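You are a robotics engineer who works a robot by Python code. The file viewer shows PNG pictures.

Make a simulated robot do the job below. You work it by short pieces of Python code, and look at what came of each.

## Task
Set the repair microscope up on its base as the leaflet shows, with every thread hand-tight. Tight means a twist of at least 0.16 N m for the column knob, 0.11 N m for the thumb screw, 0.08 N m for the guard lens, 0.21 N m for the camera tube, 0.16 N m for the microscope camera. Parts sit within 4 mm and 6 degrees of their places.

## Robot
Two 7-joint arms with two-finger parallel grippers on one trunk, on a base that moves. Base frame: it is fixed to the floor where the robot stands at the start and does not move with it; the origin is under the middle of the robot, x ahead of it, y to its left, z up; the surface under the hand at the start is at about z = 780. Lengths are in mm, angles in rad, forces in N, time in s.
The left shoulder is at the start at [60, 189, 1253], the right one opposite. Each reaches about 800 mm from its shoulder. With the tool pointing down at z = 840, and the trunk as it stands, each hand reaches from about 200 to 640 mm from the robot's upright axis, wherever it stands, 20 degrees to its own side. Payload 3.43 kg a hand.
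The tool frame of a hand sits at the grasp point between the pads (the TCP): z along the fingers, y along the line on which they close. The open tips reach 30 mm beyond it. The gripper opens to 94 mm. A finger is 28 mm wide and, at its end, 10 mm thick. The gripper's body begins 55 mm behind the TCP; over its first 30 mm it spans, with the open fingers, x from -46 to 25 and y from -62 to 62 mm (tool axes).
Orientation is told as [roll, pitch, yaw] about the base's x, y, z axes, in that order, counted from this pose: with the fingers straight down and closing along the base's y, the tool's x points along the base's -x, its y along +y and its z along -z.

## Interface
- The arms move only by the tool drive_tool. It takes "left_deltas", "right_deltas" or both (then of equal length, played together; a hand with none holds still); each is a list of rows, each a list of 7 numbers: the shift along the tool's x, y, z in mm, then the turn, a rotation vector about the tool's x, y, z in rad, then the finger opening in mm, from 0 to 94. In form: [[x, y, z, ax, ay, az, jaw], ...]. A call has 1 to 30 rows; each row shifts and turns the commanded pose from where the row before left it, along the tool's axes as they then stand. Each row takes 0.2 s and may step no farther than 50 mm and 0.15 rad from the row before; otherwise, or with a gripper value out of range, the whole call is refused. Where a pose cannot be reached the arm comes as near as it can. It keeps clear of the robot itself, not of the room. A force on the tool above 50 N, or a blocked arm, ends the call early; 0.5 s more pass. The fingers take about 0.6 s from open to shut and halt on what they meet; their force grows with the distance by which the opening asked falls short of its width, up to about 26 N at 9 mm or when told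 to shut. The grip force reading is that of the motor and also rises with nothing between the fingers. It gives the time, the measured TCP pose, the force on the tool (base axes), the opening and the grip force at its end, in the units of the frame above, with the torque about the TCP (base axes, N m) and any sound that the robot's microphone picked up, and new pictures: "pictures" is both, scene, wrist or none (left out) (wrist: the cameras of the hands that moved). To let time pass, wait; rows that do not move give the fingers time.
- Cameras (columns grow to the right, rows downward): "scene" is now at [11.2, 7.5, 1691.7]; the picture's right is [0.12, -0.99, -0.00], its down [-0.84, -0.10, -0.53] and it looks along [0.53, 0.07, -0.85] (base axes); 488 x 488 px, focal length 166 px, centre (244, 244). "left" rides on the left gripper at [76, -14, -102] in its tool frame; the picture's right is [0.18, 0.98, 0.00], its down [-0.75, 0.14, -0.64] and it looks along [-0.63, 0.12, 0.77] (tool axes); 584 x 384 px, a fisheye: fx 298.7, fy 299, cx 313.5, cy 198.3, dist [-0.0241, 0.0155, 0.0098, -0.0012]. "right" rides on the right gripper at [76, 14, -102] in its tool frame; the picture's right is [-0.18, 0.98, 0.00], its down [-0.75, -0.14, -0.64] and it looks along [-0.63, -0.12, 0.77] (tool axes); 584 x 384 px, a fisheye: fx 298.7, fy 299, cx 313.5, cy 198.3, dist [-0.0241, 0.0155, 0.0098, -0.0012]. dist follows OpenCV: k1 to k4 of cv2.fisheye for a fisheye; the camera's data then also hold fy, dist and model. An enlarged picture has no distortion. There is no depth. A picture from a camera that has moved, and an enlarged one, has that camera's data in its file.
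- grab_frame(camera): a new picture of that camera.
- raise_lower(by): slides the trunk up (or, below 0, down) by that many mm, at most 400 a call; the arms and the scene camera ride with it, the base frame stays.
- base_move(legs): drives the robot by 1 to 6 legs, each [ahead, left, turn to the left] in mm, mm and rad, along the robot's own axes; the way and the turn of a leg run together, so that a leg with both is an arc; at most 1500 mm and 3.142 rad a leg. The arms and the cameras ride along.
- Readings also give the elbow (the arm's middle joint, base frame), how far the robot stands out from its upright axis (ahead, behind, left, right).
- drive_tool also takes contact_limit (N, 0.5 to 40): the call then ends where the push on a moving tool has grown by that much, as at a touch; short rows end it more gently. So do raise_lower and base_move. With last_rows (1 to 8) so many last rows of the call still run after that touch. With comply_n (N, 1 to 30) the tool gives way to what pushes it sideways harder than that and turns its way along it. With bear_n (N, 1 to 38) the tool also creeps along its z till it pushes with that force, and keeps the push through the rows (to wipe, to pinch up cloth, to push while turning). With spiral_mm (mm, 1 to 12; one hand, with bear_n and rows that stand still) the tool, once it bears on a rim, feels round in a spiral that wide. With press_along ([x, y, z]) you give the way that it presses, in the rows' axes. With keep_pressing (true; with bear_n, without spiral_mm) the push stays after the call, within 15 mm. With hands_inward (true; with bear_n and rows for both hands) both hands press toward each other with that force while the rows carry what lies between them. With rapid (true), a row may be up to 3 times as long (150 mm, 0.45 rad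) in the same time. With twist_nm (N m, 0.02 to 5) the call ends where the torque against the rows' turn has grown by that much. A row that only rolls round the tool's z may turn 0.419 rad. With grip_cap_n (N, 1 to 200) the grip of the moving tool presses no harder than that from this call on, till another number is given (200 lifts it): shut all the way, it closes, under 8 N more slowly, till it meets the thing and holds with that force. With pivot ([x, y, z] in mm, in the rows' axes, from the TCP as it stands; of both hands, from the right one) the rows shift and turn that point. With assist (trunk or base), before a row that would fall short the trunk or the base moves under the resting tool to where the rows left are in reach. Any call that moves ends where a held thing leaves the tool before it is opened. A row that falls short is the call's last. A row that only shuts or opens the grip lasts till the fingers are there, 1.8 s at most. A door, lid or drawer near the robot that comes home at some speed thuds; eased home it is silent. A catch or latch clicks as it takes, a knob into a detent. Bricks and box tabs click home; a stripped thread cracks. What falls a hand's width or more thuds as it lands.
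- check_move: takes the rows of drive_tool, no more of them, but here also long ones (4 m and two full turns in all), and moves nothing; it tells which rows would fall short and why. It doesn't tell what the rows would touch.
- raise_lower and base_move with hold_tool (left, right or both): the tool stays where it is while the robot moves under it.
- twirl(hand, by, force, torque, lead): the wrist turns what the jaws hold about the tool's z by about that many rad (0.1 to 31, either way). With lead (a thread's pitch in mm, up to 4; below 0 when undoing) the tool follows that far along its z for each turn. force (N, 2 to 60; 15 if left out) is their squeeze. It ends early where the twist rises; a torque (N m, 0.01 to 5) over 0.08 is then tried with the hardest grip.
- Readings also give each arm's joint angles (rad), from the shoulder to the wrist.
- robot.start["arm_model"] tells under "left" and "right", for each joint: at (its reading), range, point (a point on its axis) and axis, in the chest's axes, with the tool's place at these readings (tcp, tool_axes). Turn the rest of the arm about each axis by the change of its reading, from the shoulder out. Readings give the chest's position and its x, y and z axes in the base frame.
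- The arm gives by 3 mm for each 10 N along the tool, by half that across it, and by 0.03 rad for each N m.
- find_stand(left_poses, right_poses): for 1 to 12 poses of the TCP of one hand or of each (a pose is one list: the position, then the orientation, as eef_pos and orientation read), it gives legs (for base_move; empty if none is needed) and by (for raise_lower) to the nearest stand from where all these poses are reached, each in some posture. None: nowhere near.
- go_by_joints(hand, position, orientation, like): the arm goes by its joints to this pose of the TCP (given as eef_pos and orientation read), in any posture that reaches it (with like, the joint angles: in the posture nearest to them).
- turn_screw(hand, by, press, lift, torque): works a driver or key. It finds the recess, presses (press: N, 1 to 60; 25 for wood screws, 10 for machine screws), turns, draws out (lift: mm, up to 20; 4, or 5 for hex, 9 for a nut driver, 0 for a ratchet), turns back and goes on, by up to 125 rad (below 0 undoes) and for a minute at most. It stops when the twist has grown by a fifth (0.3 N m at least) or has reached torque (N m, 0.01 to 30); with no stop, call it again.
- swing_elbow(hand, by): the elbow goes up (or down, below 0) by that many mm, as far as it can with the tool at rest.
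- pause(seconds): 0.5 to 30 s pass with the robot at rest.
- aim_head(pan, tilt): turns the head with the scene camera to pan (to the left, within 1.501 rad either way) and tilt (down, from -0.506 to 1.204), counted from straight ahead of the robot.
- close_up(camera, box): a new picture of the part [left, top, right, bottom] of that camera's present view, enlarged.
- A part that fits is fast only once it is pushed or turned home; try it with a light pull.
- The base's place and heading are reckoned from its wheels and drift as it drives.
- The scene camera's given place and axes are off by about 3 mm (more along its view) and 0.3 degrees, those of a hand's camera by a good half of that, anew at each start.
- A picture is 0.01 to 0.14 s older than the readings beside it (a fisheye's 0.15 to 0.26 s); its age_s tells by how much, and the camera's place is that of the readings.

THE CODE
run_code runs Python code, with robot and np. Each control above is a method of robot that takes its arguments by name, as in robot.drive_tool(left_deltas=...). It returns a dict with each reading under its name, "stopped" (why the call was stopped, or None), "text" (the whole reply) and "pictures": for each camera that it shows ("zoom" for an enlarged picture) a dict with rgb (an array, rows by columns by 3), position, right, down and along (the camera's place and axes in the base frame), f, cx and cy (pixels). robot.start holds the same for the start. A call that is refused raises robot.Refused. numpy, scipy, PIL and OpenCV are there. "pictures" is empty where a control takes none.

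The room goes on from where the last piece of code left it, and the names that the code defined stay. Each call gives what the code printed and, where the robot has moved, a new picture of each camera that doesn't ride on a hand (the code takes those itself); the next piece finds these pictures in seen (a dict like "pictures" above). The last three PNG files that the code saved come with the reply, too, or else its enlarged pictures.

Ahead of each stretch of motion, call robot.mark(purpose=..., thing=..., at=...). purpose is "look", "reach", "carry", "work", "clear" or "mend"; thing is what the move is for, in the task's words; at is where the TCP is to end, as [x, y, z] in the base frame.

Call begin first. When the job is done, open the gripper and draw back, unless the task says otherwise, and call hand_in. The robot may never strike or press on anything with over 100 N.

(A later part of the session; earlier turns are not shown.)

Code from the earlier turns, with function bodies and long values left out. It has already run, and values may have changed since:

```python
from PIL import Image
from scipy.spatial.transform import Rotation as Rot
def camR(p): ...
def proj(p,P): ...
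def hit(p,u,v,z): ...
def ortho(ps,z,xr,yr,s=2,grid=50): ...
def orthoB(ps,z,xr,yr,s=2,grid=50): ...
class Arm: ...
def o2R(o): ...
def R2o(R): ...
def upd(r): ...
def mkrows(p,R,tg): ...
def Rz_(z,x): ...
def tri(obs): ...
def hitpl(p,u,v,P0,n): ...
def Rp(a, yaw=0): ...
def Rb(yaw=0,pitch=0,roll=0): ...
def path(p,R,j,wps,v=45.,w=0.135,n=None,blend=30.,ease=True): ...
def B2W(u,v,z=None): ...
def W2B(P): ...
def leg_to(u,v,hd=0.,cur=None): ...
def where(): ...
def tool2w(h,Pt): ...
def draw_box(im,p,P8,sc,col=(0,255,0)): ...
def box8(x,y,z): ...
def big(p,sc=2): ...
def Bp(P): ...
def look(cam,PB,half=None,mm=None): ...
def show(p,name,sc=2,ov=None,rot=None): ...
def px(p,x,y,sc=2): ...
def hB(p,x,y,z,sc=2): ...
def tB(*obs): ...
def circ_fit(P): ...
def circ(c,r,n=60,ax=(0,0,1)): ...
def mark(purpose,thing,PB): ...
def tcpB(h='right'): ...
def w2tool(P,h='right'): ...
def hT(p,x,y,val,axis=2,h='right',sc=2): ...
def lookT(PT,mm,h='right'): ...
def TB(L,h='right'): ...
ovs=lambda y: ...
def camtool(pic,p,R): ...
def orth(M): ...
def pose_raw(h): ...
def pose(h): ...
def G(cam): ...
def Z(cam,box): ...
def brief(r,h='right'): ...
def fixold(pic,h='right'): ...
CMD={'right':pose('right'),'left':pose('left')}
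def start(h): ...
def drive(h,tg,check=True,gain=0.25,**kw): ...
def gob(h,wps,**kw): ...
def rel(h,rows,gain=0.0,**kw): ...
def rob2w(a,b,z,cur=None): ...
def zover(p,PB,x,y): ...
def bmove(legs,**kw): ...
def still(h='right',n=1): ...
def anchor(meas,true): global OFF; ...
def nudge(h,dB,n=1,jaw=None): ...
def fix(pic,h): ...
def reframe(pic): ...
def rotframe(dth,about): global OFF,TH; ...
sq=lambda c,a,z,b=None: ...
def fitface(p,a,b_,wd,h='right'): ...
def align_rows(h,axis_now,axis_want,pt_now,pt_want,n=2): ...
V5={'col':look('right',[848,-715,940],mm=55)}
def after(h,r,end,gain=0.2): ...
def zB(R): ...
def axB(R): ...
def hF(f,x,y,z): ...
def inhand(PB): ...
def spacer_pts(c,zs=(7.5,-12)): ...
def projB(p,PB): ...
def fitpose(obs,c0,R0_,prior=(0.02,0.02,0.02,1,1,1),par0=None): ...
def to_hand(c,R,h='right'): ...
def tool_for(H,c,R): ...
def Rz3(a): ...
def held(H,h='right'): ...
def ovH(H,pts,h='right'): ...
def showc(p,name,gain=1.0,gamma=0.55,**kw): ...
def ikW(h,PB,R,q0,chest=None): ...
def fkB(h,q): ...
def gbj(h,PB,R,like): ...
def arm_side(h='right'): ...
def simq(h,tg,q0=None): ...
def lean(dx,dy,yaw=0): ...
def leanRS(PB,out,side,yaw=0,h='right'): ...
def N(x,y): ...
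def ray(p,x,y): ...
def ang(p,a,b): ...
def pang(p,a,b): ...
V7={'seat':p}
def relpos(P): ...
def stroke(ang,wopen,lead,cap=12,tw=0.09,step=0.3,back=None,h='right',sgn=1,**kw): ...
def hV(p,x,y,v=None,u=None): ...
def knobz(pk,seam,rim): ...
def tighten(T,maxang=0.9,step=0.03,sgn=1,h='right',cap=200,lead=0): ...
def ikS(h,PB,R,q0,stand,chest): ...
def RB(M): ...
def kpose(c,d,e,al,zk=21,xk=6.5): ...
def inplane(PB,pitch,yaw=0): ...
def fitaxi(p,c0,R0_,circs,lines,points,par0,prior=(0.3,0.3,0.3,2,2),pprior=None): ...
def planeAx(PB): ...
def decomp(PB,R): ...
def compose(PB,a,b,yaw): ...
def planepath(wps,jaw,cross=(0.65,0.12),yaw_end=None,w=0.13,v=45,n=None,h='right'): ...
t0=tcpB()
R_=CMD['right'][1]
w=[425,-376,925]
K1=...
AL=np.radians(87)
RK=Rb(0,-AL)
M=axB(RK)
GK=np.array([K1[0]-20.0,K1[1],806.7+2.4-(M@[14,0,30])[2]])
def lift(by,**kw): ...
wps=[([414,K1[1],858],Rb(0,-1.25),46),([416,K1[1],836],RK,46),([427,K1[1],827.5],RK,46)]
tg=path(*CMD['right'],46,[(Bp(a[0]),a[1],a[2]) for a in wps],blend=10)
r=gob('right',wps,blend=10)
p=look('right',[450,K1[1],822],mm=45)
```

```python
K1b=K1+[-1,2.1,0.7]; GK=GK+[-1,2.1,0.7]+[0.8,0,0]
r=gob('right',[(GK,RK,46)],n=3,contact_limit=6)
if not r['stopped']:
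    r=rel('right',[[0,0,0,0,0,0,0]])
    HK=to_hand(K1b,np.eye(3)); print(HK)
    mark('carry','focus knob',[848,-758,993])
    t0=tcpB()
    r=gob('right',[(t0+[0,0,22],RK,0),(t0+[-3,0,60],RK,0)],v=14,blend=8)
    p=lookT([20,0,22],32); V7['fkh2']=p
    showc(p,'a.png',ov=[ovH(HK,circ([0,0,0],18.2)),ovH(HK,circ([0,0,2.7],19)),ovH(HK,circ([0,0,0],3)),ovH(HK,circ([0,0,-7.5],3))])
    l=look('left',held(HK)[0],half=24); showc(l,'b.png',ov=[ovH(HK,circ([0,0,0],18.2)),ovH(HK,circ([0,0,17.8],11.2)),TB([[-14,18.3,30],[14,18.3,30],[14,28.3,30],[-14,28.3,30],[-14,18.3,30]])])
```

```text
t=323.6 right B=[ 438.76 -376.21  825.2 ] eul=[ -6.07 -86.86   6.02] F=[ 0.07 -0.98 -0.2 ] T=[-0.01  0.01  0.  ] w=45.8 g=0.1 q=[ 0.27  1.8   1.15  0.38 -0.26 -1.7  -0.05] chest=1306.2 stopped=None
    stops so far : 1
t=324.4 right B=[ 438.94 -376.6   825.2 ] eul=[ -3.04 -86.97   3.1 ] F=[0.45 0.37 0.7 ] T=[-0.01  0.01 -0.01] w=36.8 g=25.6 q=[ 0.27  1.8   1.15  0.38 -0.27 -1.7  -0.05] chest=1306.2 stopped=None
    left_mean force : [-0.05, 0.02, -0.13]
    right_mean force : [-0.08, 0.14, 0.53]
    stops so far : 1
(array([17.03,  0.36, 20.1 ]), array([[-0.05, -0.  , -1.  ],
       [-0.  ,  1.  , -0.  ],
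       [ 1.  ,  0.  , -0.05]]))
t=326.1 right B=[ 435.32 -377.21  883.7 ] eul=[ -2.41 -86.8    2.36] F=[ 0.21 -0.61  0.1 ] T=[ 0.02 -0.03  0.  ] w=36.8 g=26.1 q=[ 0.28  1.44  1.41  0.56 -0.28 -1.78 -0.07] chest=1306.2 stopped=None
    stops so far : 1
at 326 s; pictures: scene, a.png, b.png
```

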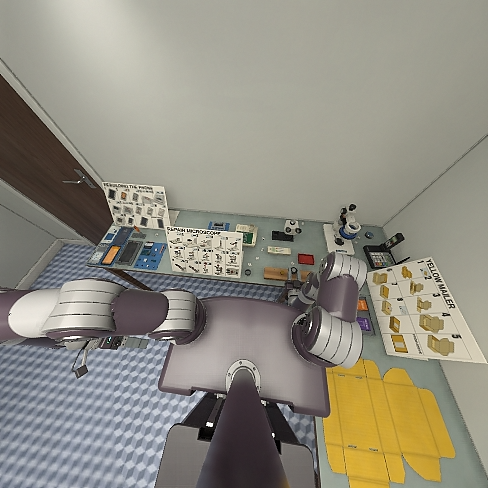

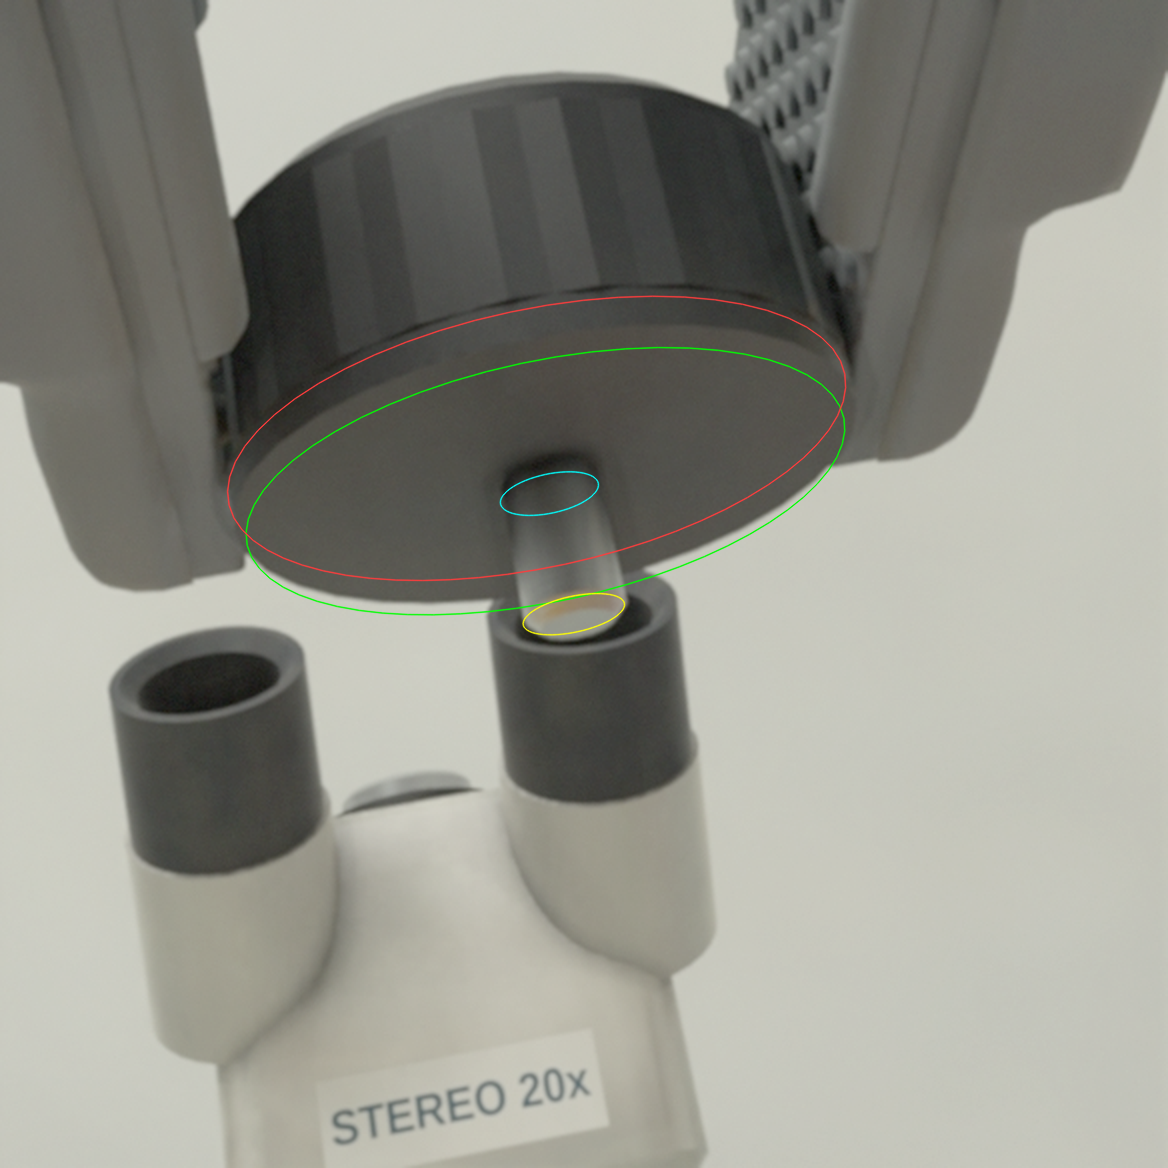

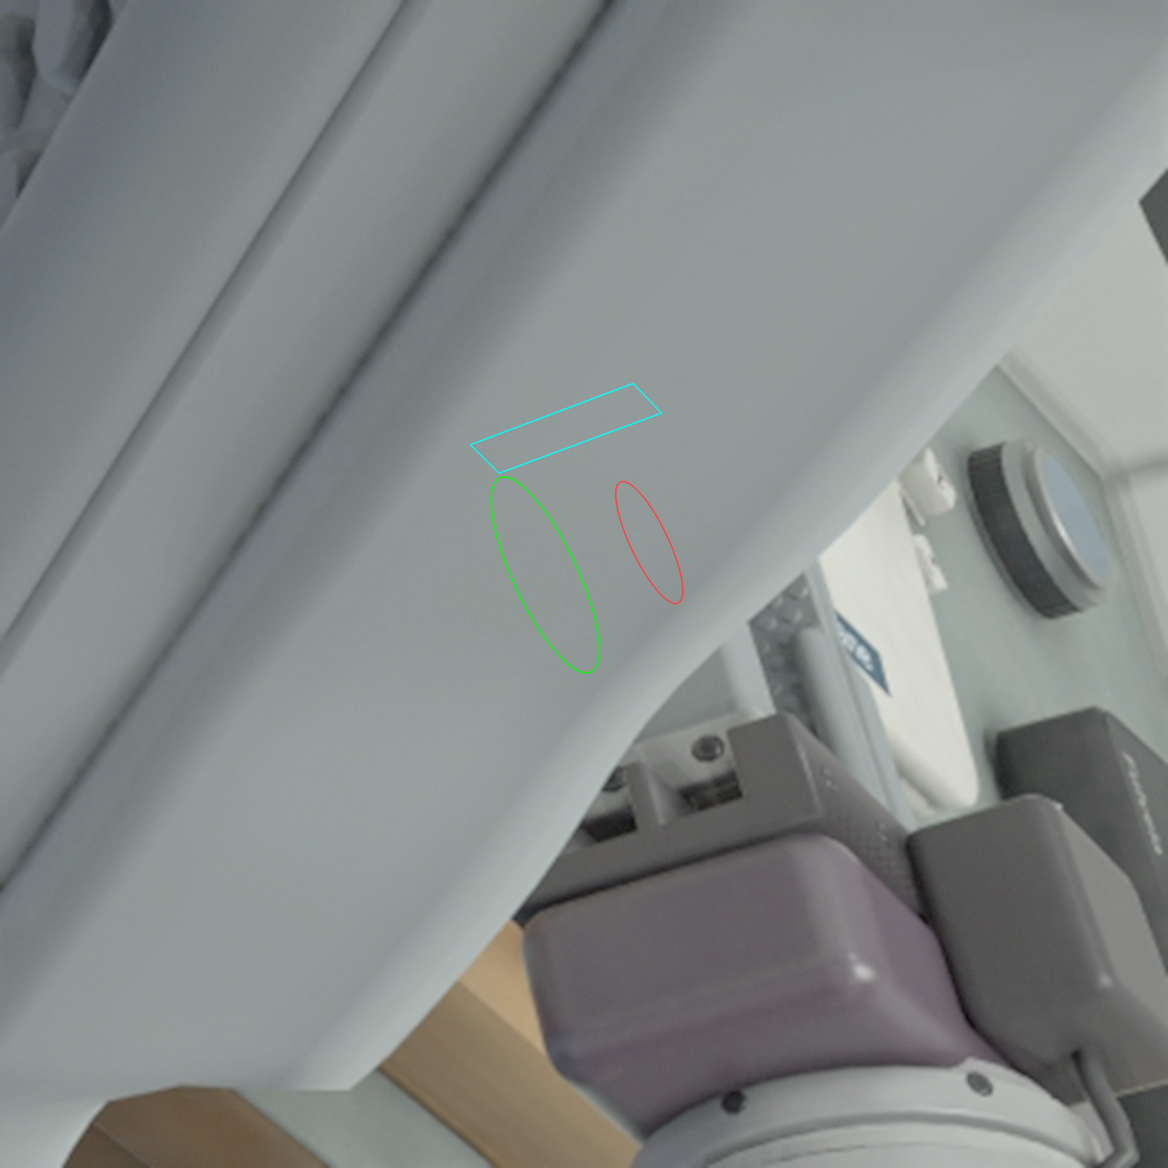

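```python
p=V7['fkh2']; c0,R0k=held(HK)
c1,R1,par=fitaxi(p,c0,R0k,[([(247,553),(300,588),(400,602),(480,599),(640,568),(740,525),(820,470),(843,420),(790,350),(680,325),(550,338),(400,390),(290,465)],lambda s:s[0],0),
  ([(330,381),(420,329),(505,299),(600,285),(685,286),(765,302),(815,328)],19.0,lambda s:s[1])],
  [((472,112),(506,298)),((557,97),(601,283)),((637,99),(686,284)),((384,139),(417,328)),((311,173),(337,375))],
  [((554,482),0),((577,621),lambda s:-s[2])],np.array([18.21,2.7,8.49]),prior=(1,1,1,2,2),pprior=np.array([50,20,5]))
HK2=to_hand(c1,R1); print(HK2)
showc(p,'a.png',ov=[ovH(HK2,circ([0,0,0],par[0])),ovH(HK2,circ([0,0,par[1]],19)),ovH(HK2,circ([0,0,15],19)),ovH(HK2,circ([0,0,0],3.1)),ovH(HK2,circ([0,0,-par[2]+1],3.1))])
ph=np.radians(12)
RKR=Rz_([0,-1,0],[np.sin(ph),0,-np.cos(ph)])
for ctr in ([848,-740,971],[848,-755,971],[848,-775,1000]):
    Pt,Rt=tool_for(HK2,ctr,RKR); print(Pt,zB(Rt),ikS('right',Pt,Rt,[0.85,1.2,0,1.2,0,0.6,0.7],(456,-156,0),1306))
```

```text
shift [ 0.29 -0.2   0.84] tilt deg [-0.82  0.15] par [18.23  2.59  8.61] rms 3.82
(array([16.17,  0.16, 20.35]), array([[-0.05,  0.01, -1.  ],
       [-0.  ,  1.  ,  0.01],
       [ 1.  ,  0.  , -0.05]]))
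[ 843.59 -757.18  989.99] [ 0.21  0.05 -0.98] (array([0.98, 1.24, 0.02, 1.2 , 0.34, 0.65, 0.34]), np.float64(0.00668313712706379))
[ 843.59 -772.18  989.99] [ 0.21  0.05 -0.98] (array([ 0.99,  1.29, -0.01,  1.12,  0.32,  0.7 ,  0.35]), np.float64(0.010112996040794017))
[ 843.59 -792.18 1018.99] [ 0.21  0.05 -0.98] (array([ 1.01,  1.29, -0.06,  1.05,  0.28,  0.81,  0.37]), np.float64(0.01624881737883664))
at 326 s; pictures: a.png
```

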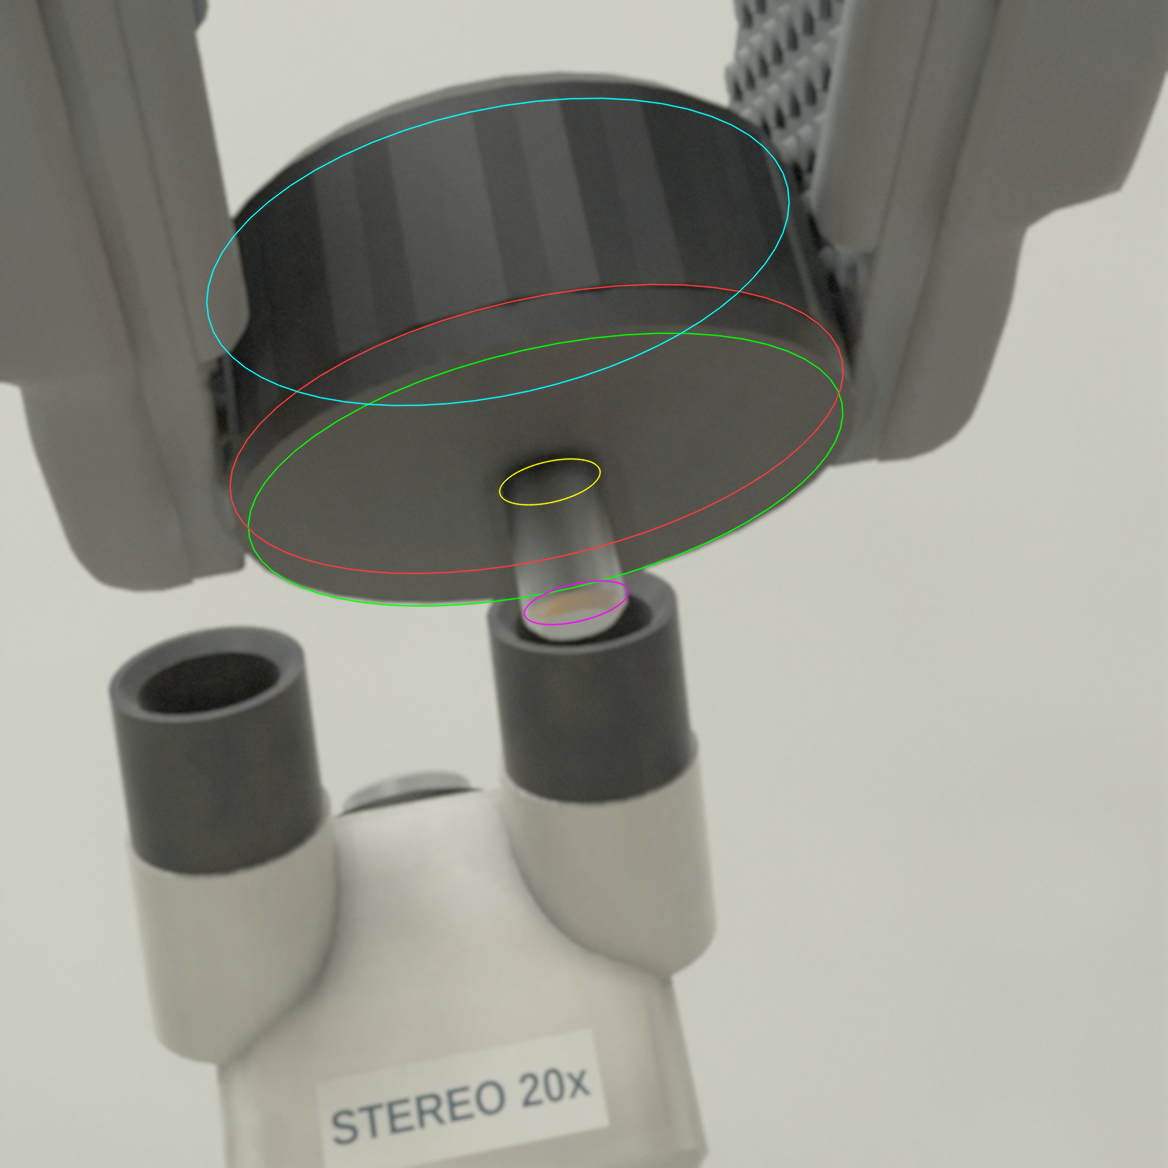

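```python
Pt,Rt=tool_for(HK2,[815,-772,1025],RKR)
fin,hd=relpos([Pt[0]-456,Pt[1]+156,Pt[2]]); Rfin=Rot.from_euler('z',hd).as_matrix()@Rt; print(fin,decomp(fin,Rfin))
tg=planepath([[428,-430,965],(fin,Rfin)],0,cross=(0.65,0.1))
print(simq('right',tg)[::2]); r=drive('right',tg); brief(r)
if not r['stopped']:
    r=bmove([leg_to(454,-156)]); print(held(HK2))
    p=G('right'); show(p,'a.png')
    p=look('right',[848,-740,985],mm=55); V7['fkR']=p
    showc(p,'b.png',gamma=0.7,ov=[sq((848,-715),25,991.3),sq((848,-715),25,951.3),ovH(HK2,circ([0,0,0],18.2)),ovH(HK2,circ([0,0,-7.5],3))])
```

```text
[ 401.81 -783.46 1043.99] (np.float64(0.07362946737548078), np.float64(0.2033359700360127), np.float64(-1.5681040972181852))
[[ 0.3   1.31  1.47  0.65 -0.27 -1.74 -0.05  0.  ]
 [ 0.36  0.81  1.63  1.01 -0.21 -1.56  0.04  0.02]
 [ 0.44  0.49  1.59  1.3  -0.14 -1.31  0.11  0.02]
 [ 0.53  0.35  1.46  1.45 -0.08 -1.01  0.16  0.01]
 [ 0.62  0.3   1.3   1.5  -0.03 -0.66  0.19  0.02]
 [ 0.72  0.34  1.13  1.44 -0.   -0.29  0.25  0.01]
 [ 0.81  0.46  0.95  1.31 -0.    0.09  0.33  0.01]
 [ 0.89  0.65  0.75  1.11 -0.    0.48  0.43  0.01]
 [ 0.99  0.83  0.58  0.92  0.16  0.74  0.38  0.04]
 [ 1.06  0.93  0.51  0.82  0.28  0.85  0.33  0.  ]]
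t=331.0 right B=[ 403.51 -782.52 1043.3 ] eul=[ 12.03   3.09 -89.43] F=[-0.1  -0.28  0.7 ] T=[-0.03 -0.02  0.01] w=36.8 g=26.3 q=[1.06 0.95 0.44 0.9  0.29 0.81 0.32] chest=1310.7 stopped=None
    stops so far : 1
t 333.6 stopped None robot at [ 462.89 -156.38] heading -0.11
(array([ 819.86, -772.28, 1025.19]), array([[ 0.21,  0.98, -0.  ],
       [ 0.  , -0.  , -1.  ],
       [-0.98,  0.21, -0.  ]]))
at 334 s; pictures: scene, a.png, b.png
```

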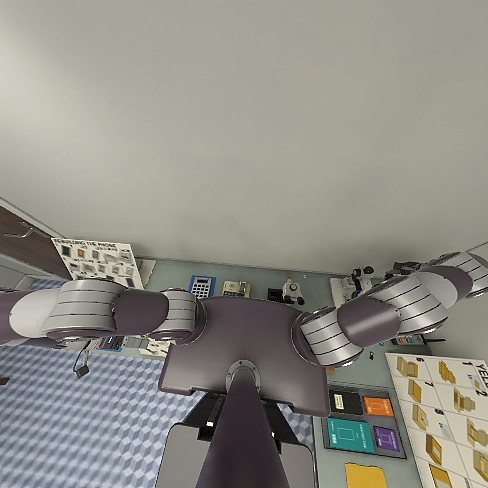

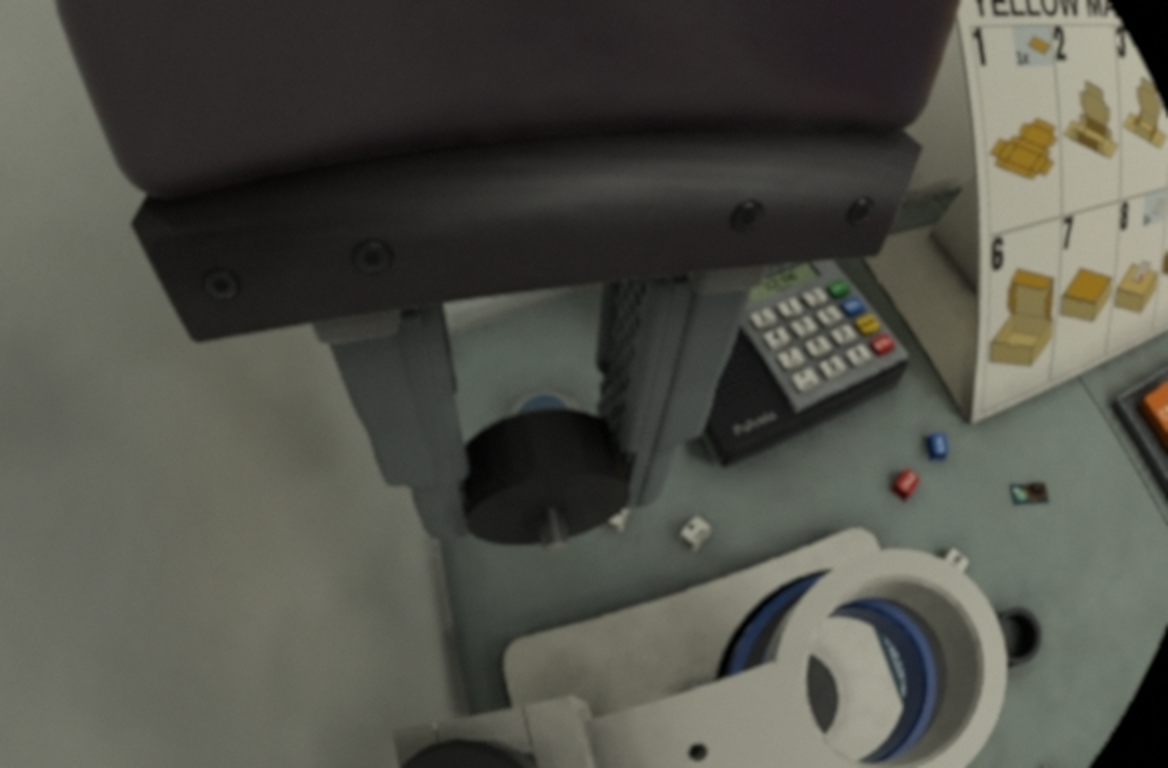

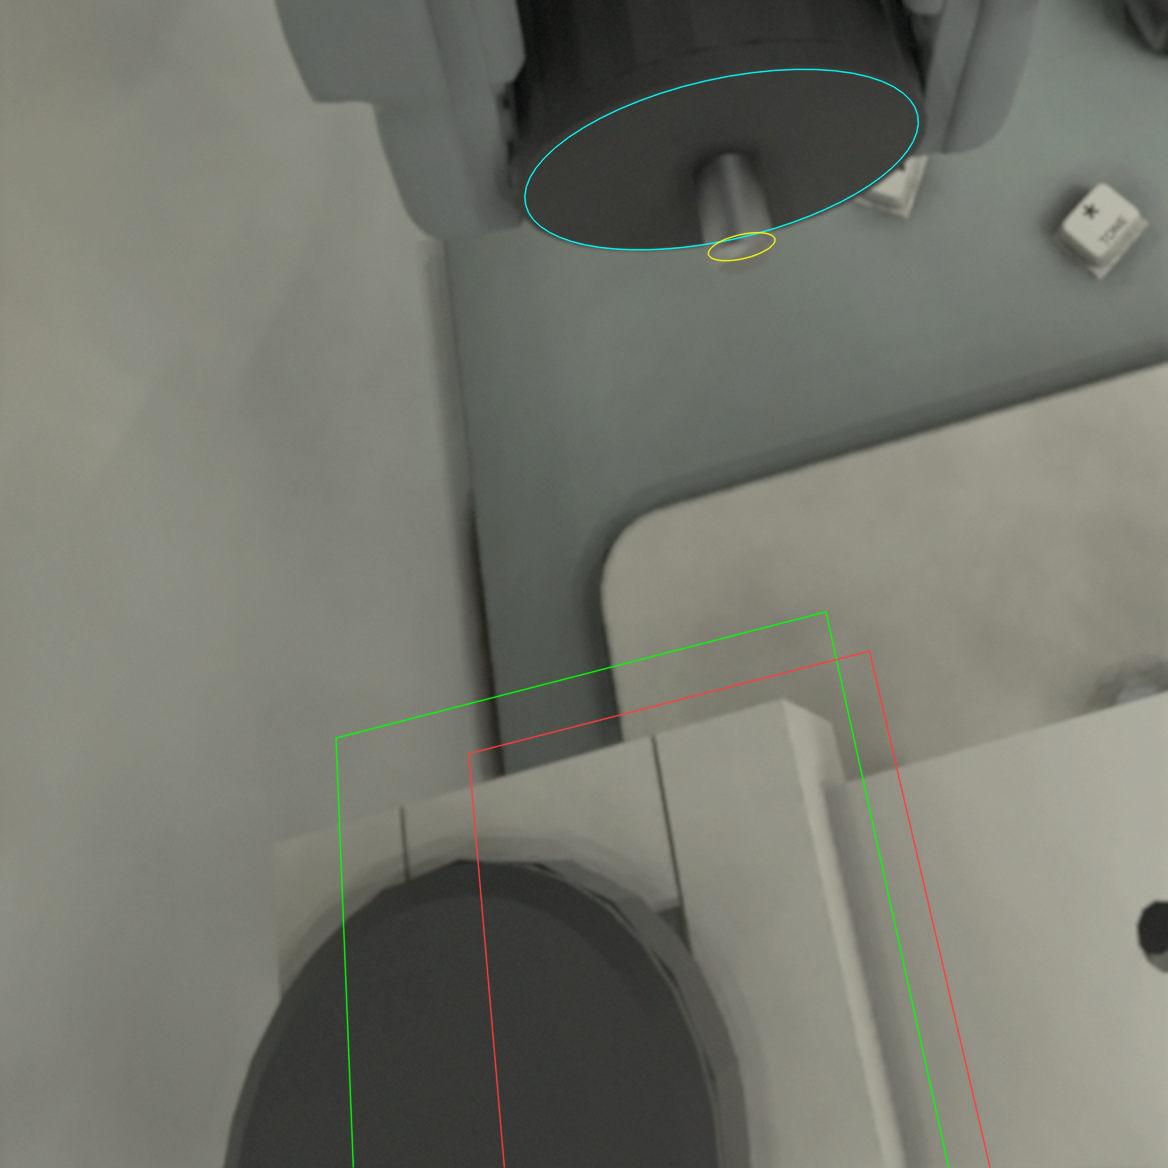

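```python
p=V7['fkR']
P_=np.array([hB(p,*a,991.3) for a in [(274,844),(402,807),(653,735),(786,698)]]); print(P_,np.linalg.norm(P_[0]-P_[3]))
cu=P_[:4,0].mean(); cv=P_[:4,1].mean()+25; dth=np.polyfit(P_[:4,0],P_[:4,1],1)[0]; print(cu,cv,np.degrees(dth))
E=np.array([hB(p,660,511,798),hB(p,1168,364,798)]); d2=np.polyfit(E[:,0],E[:,1],1)[0]; print('base edge',E,np.degrees(d2))
E=np.array([hB(p,848,781,973.5),hB(p,1168,692,973.5)]); print('bar',E,np.degrees(np.polyfit(E[:,0],E[:,1],1)[0]))
V7['ringtop']=look('right',[733,-712,973],mm=60)
anchor((cu,cv),(848,-715)); rotframe((dth+d2)/2,(848,-715)); where()
Pt,Rt=tool_for(HK2,[848,-740-14.5,972.8],RKR)
Pm,_=tool_for(HK2,[846,-740-26,985],RKR)
r=gob('right',[(Pm,Rt,0),(Pt,Rt,0)],v=18,blend=12)
p=look('right',[848,-744,975],mm=34); V7['fkR2']=p
showc(p,'b.png',gamma=0.7,ov=[sq((848,-715),25,991.3),ovH(HK2,circ([0,0,0],18.2)),ovH(HK2,circ([0,0,-7.5],3))])
print(held(HK2))
l=look('left',[848,-750,971],half=24); showc(l,'a.png')
```

```text
[[ 879.61 -732.64  991.3 ]
 [ 866.71 -732.99  991.3 ]
 [ 841.63 -733.62  991.3 ]
 [ 828.47 -733.86  991.3 ]] 51.158038244805375
854.1070929220961 -708.2746741585592 1.3795533120486165
base edge [[ 874.57 -792.66  798.  ]
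 [ 755.56 -795.41  798.  ]] 1.327157622141609
bar [[ 826.34 -727.09  973.5 ]
 [ 792.73 -727.76  973.5 ]] 1.153662460692754
OFF [5.71 7.56]
robot at [ 469.92 -154.02] heading -1.46
t=335.3 right B=[ 844.91 -770.94  989.  ] eul=[ 11.86   2.64 -90.33] F=[-0.32 -0.84 -1.4 ] T=[-0.01 -0.02 -0.01] w=36.8 g=26.5 q=[0.98 1.08 0.44 0.84 0.3  0.73 0.35] chest=1310.5 stopped=None
    stops so far : 1
(array([ 848.53, -754.4 ,  971.59]), array([[ 0.21,  0.98, -0.  ],
       [-0.  , -0.  , -1.  ],
       [-0.98,  0.21,  0.  ]]))
at 335 s; pictures: scene, b.png, a.png
```

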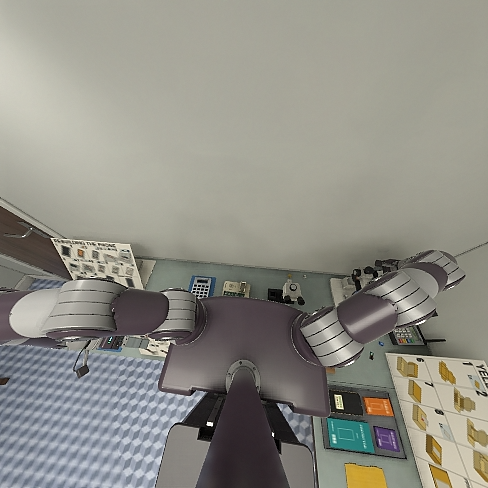

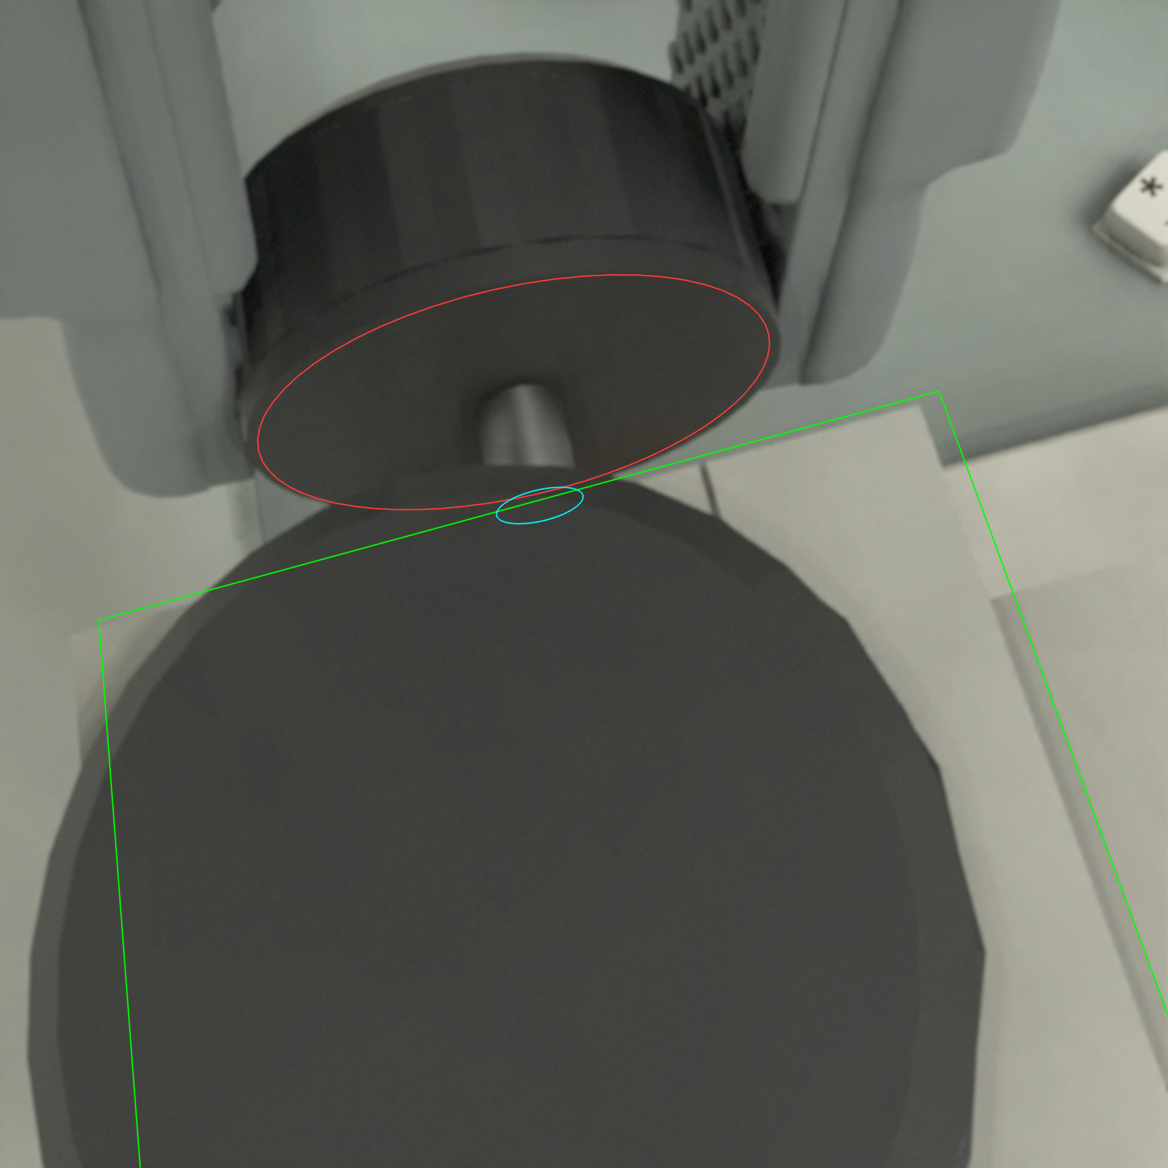

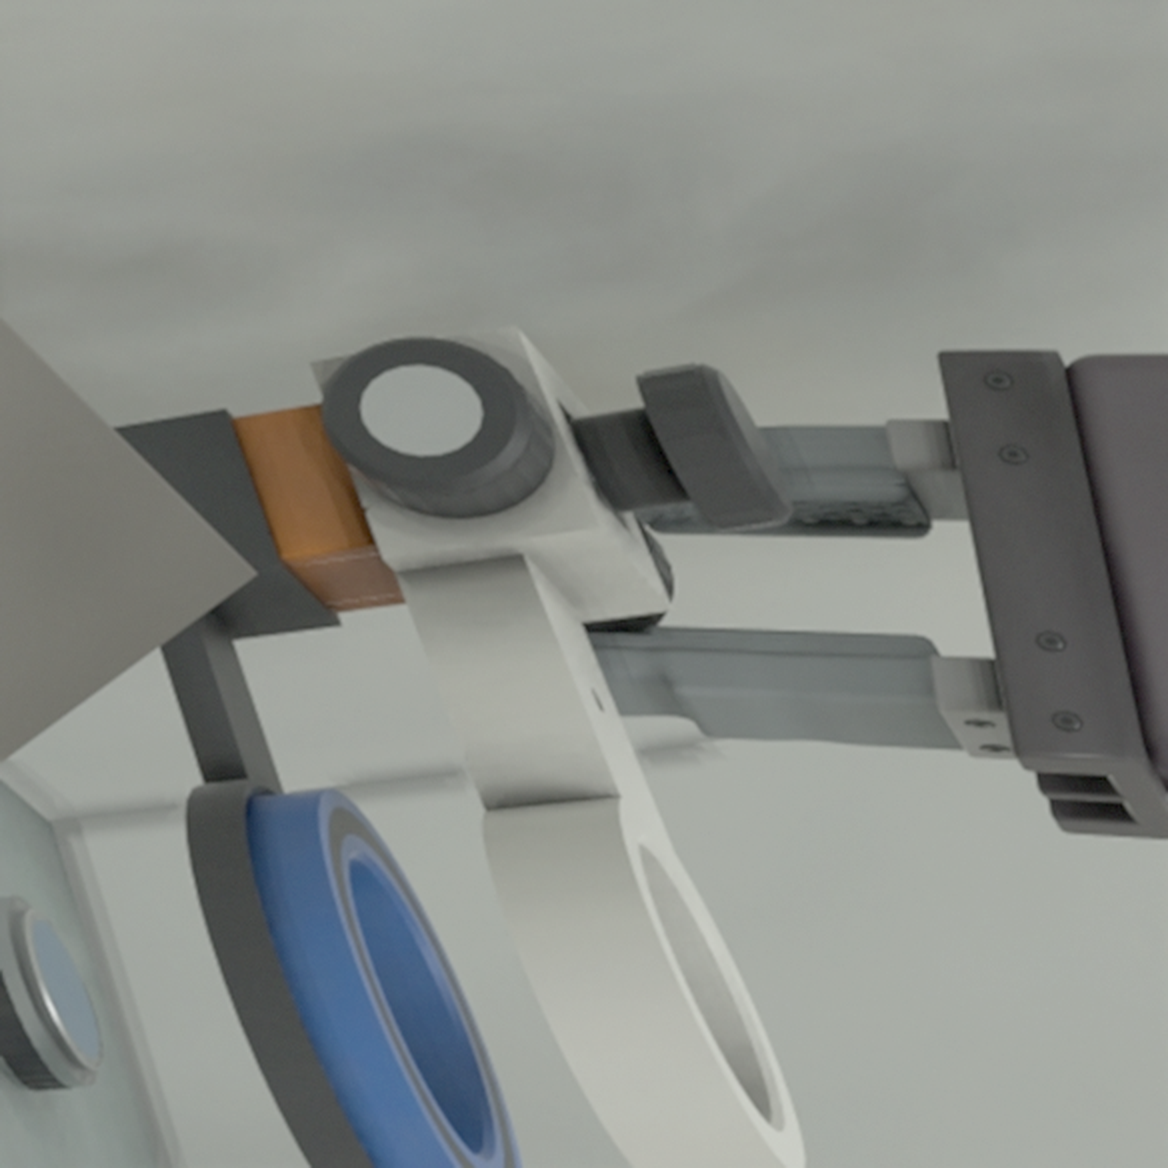

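```python
p=V7['fkR2']; V7['fkRl']=l
for z in (990,991.3,992.5,994):
    P_=np.array([hB(p,*a,z) for a in [(72,634),(920,404)]]); print(z,P_[:,:2].mean(0),np.linalg.norm(P_[0]-P_[1]),np.degrees(np.polyfit(P_[:,0],P_[:,1],1)[0]),hB(p,702,465,z))
c,R_=held(HK2); print('pin tip',c-8.4*R_[:,2],R_[:,2])
g_=hV(l,421,410,v=-672); print('grey',g_,'top far',hV(l,515,328,v=-690),'top near',hV(l,597,529,v=-690),'bottom far',hV(l,313,362,v=-690),'top near right',hV(l,668,608,v=-740))
vv=-754.4-0.6
P_=np.array([hV(l,*a,v=vv-15) for a in [(640,517),(660,545),(672,572),(673,592),(662,620)]]); print(P_)
ctr=np.array([g_[0],0,g_[2]])
showc(l,'a.png',ov=[circ(ctr+[0,vv-15,0],19.2,ax=(0,1,0)),circ(ctr+[0,vv-2.7,0],19.2,ax=(0,1,0)),circ(ctr+[0,-690+2.7,0],19.2,ax=(0,1,0)),circ(ctr+[0,-690+15,0],19.2,ax=(0,1,0)),sq((g_[0],-715),25,g_[2]+20.3)])
im=Image.open('a.png'); im.crop((300,300,750,700)).resize((1125,1000),Image.BICUBIC).save('a.png')
```

```text
990 [ 849.62 -740.08] 51.01284214424717 -0.07369721616218984 [ 837.07 -739.96  990.  ]
991.3 [ 849.45 -739.6 ] 50.394162247023054 -0.07369721616224888 [ 837.06 -739.48  991.3 ]
992.5 [ 849.3  -739.16] 49.82307311112413 -0.07369721616240536 [ 837.05 -739.05  992.5 ]
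994 [ 849.11 -738.62] 49.109211691250195 -0.07369721616258257 [ 837.03 -738.5   994.  ]
pin tip [ 848.56 -746.    971.55] [-0. -1.  0.]
grey [ 851.45 -672.    974.56] top far [ 875.36 -690.    994.67] top near [ 825.63 -690.    993.72] bottom far [ 876.3  -690.    955.67] top near right [ 826.62 -740.    993.74]
[[ 861.67 -770.    992.34]
 [ 854.23 -770.    993.68]
 [ 847.4  -770.    993.67]
 [ 842.65 -770.    992.28]
 [ 836.45 -770.    988.15]]
at 335 s; pictures: a.png
```

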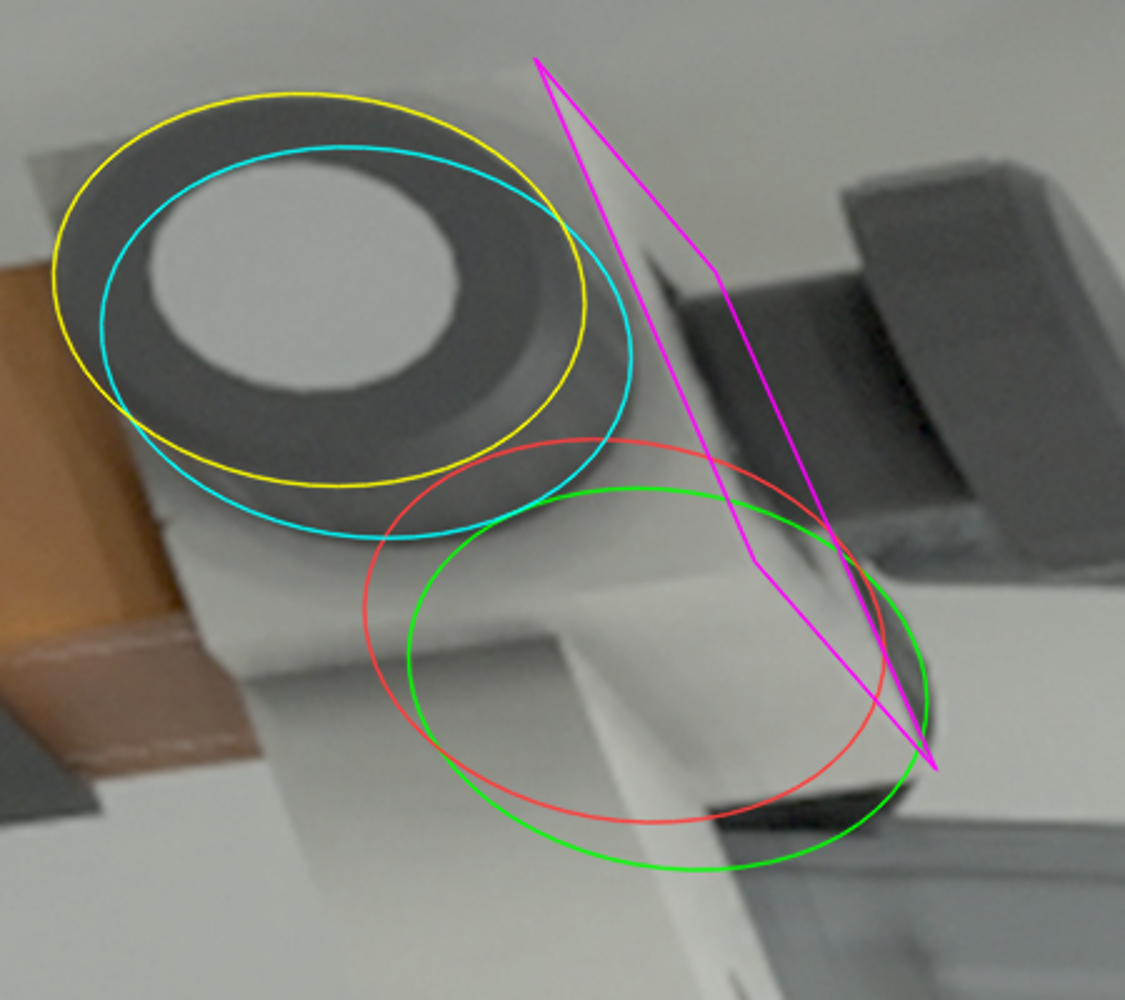

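```python
mark('work','focus knob',[844,-757,990])
dT=-HK2[1][:,2]
r=rel('right',nudge('right',[0.7,4.0,0.2],n=2))
r=rel('right',[list(dT*1.0)+[0,0,0,0]]*14,comply_n=1.5,contact_limit=9)
print(held(HK2)[0])
p=look('right',[848,-744,975],mm=34); showc(p,'b.png',gamma=0.7,ov=[sq((849.3,-714.3),25,992.1),ovH(HK2,circ([0,0,0],18.2))])
```

```text
t=336.1 right B=[ 845.4  -767.16  988.9 ] eul=[ 11.8    3.04 -89.98] F=[-0.42 -0.27 -0.6 ] T=[0.03 0.01 0.  ] w=36.8 g=26.0 q=[0.98 1.07 0.45 0.84 0.3  0.73 0.35] chest=1310.5 stopped=None
    stops so far : 1
t=339.1 right B=[ 847.02 -756.54  989.9 ] eul=[ 11.97   2.64 -89.75] F=[-0.74 -9.15  0.6 ] T=[-0.04  0.04  0.14] w=36.8 g=26.4 q=[0.96 1.02 0.49 0.9  0.32 0.68 0.34] chest=1310.3 stopped=None
    heard : snap
    stops so far : 1
[ 850.3  -739.33  970.86]
at 339 s; pictures: scene, b.png
```

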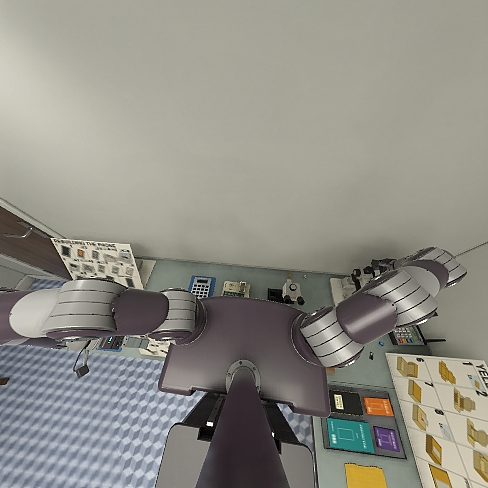

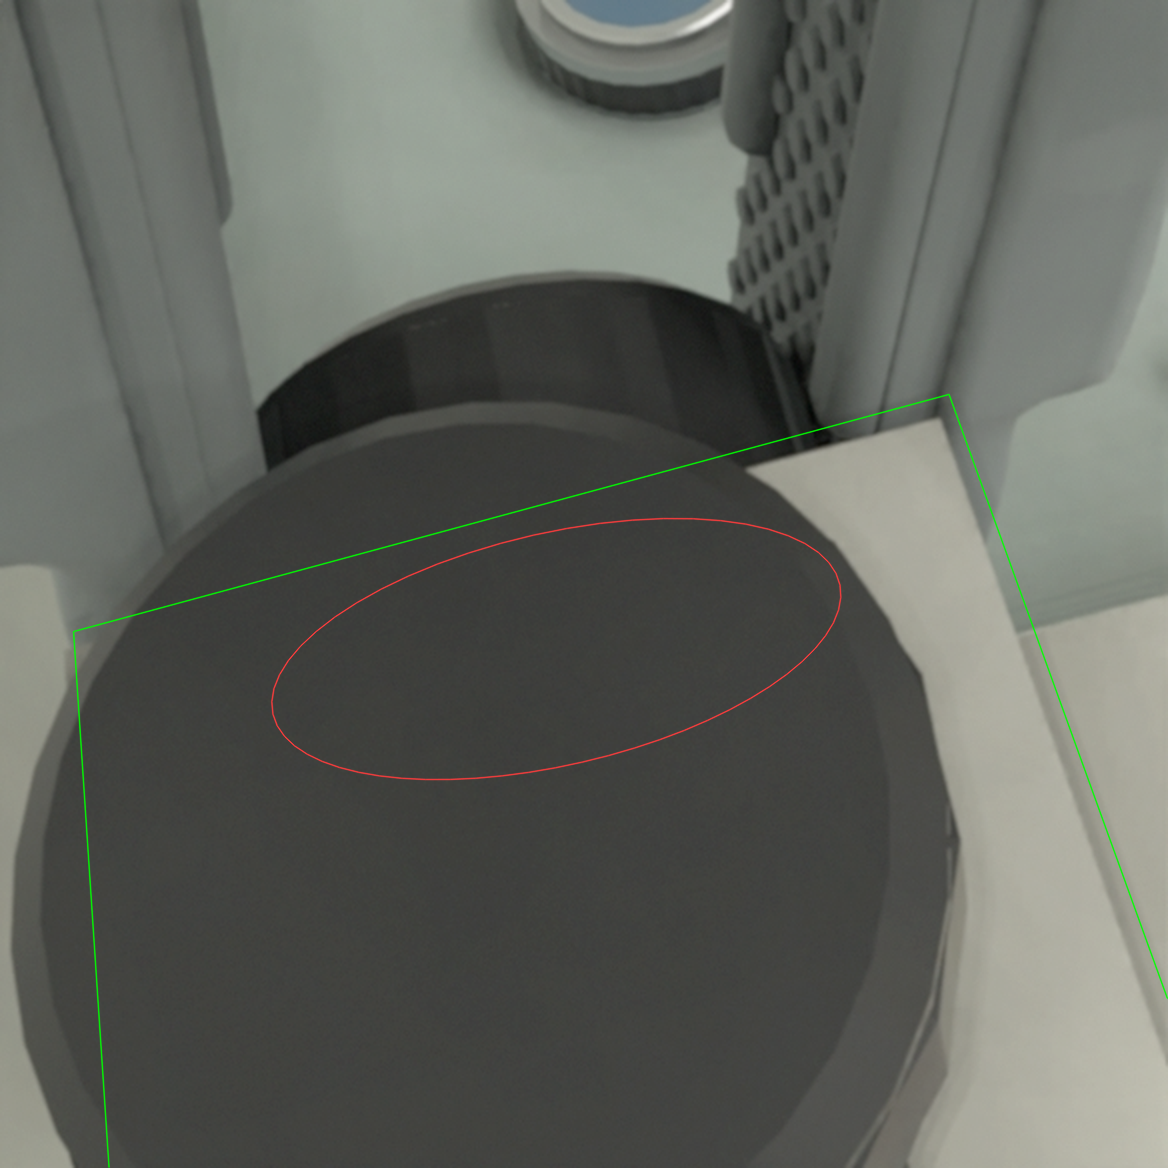

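```python
r=rel('right',[list(-dT*1.85)+[0,0,0,0]]*3+[[0,0,0,0,0,0,0]]*2)
show(V5['headside'],'a.png'); show(V7['headfront'],'b.png'); show(V7['ringtop'],'c.png')
```

```text
(off commanded by [-0.16  4.52 -0.02] )
t=340.2 right B=[ 846.09 -757.57  989.4 ] eul=[ 11.92   2.98 -89.75] F=[-1.27  0.6   0.9 ] T=[ 0.02 -0.06  0.1 ] w=36.8 g=25.7 q=[0.96 1.04 0.48 0.88 0.32 0.7  0.34] chest=1309.4 stopped=None
    left_mean force : [-0.17, 0.3, 0.31]
    right_mean force : [-0.64, -0.19, 0.91]
    stops so far : 1
at 340 s; pictures: scene, a.png, b.png, c.png
```

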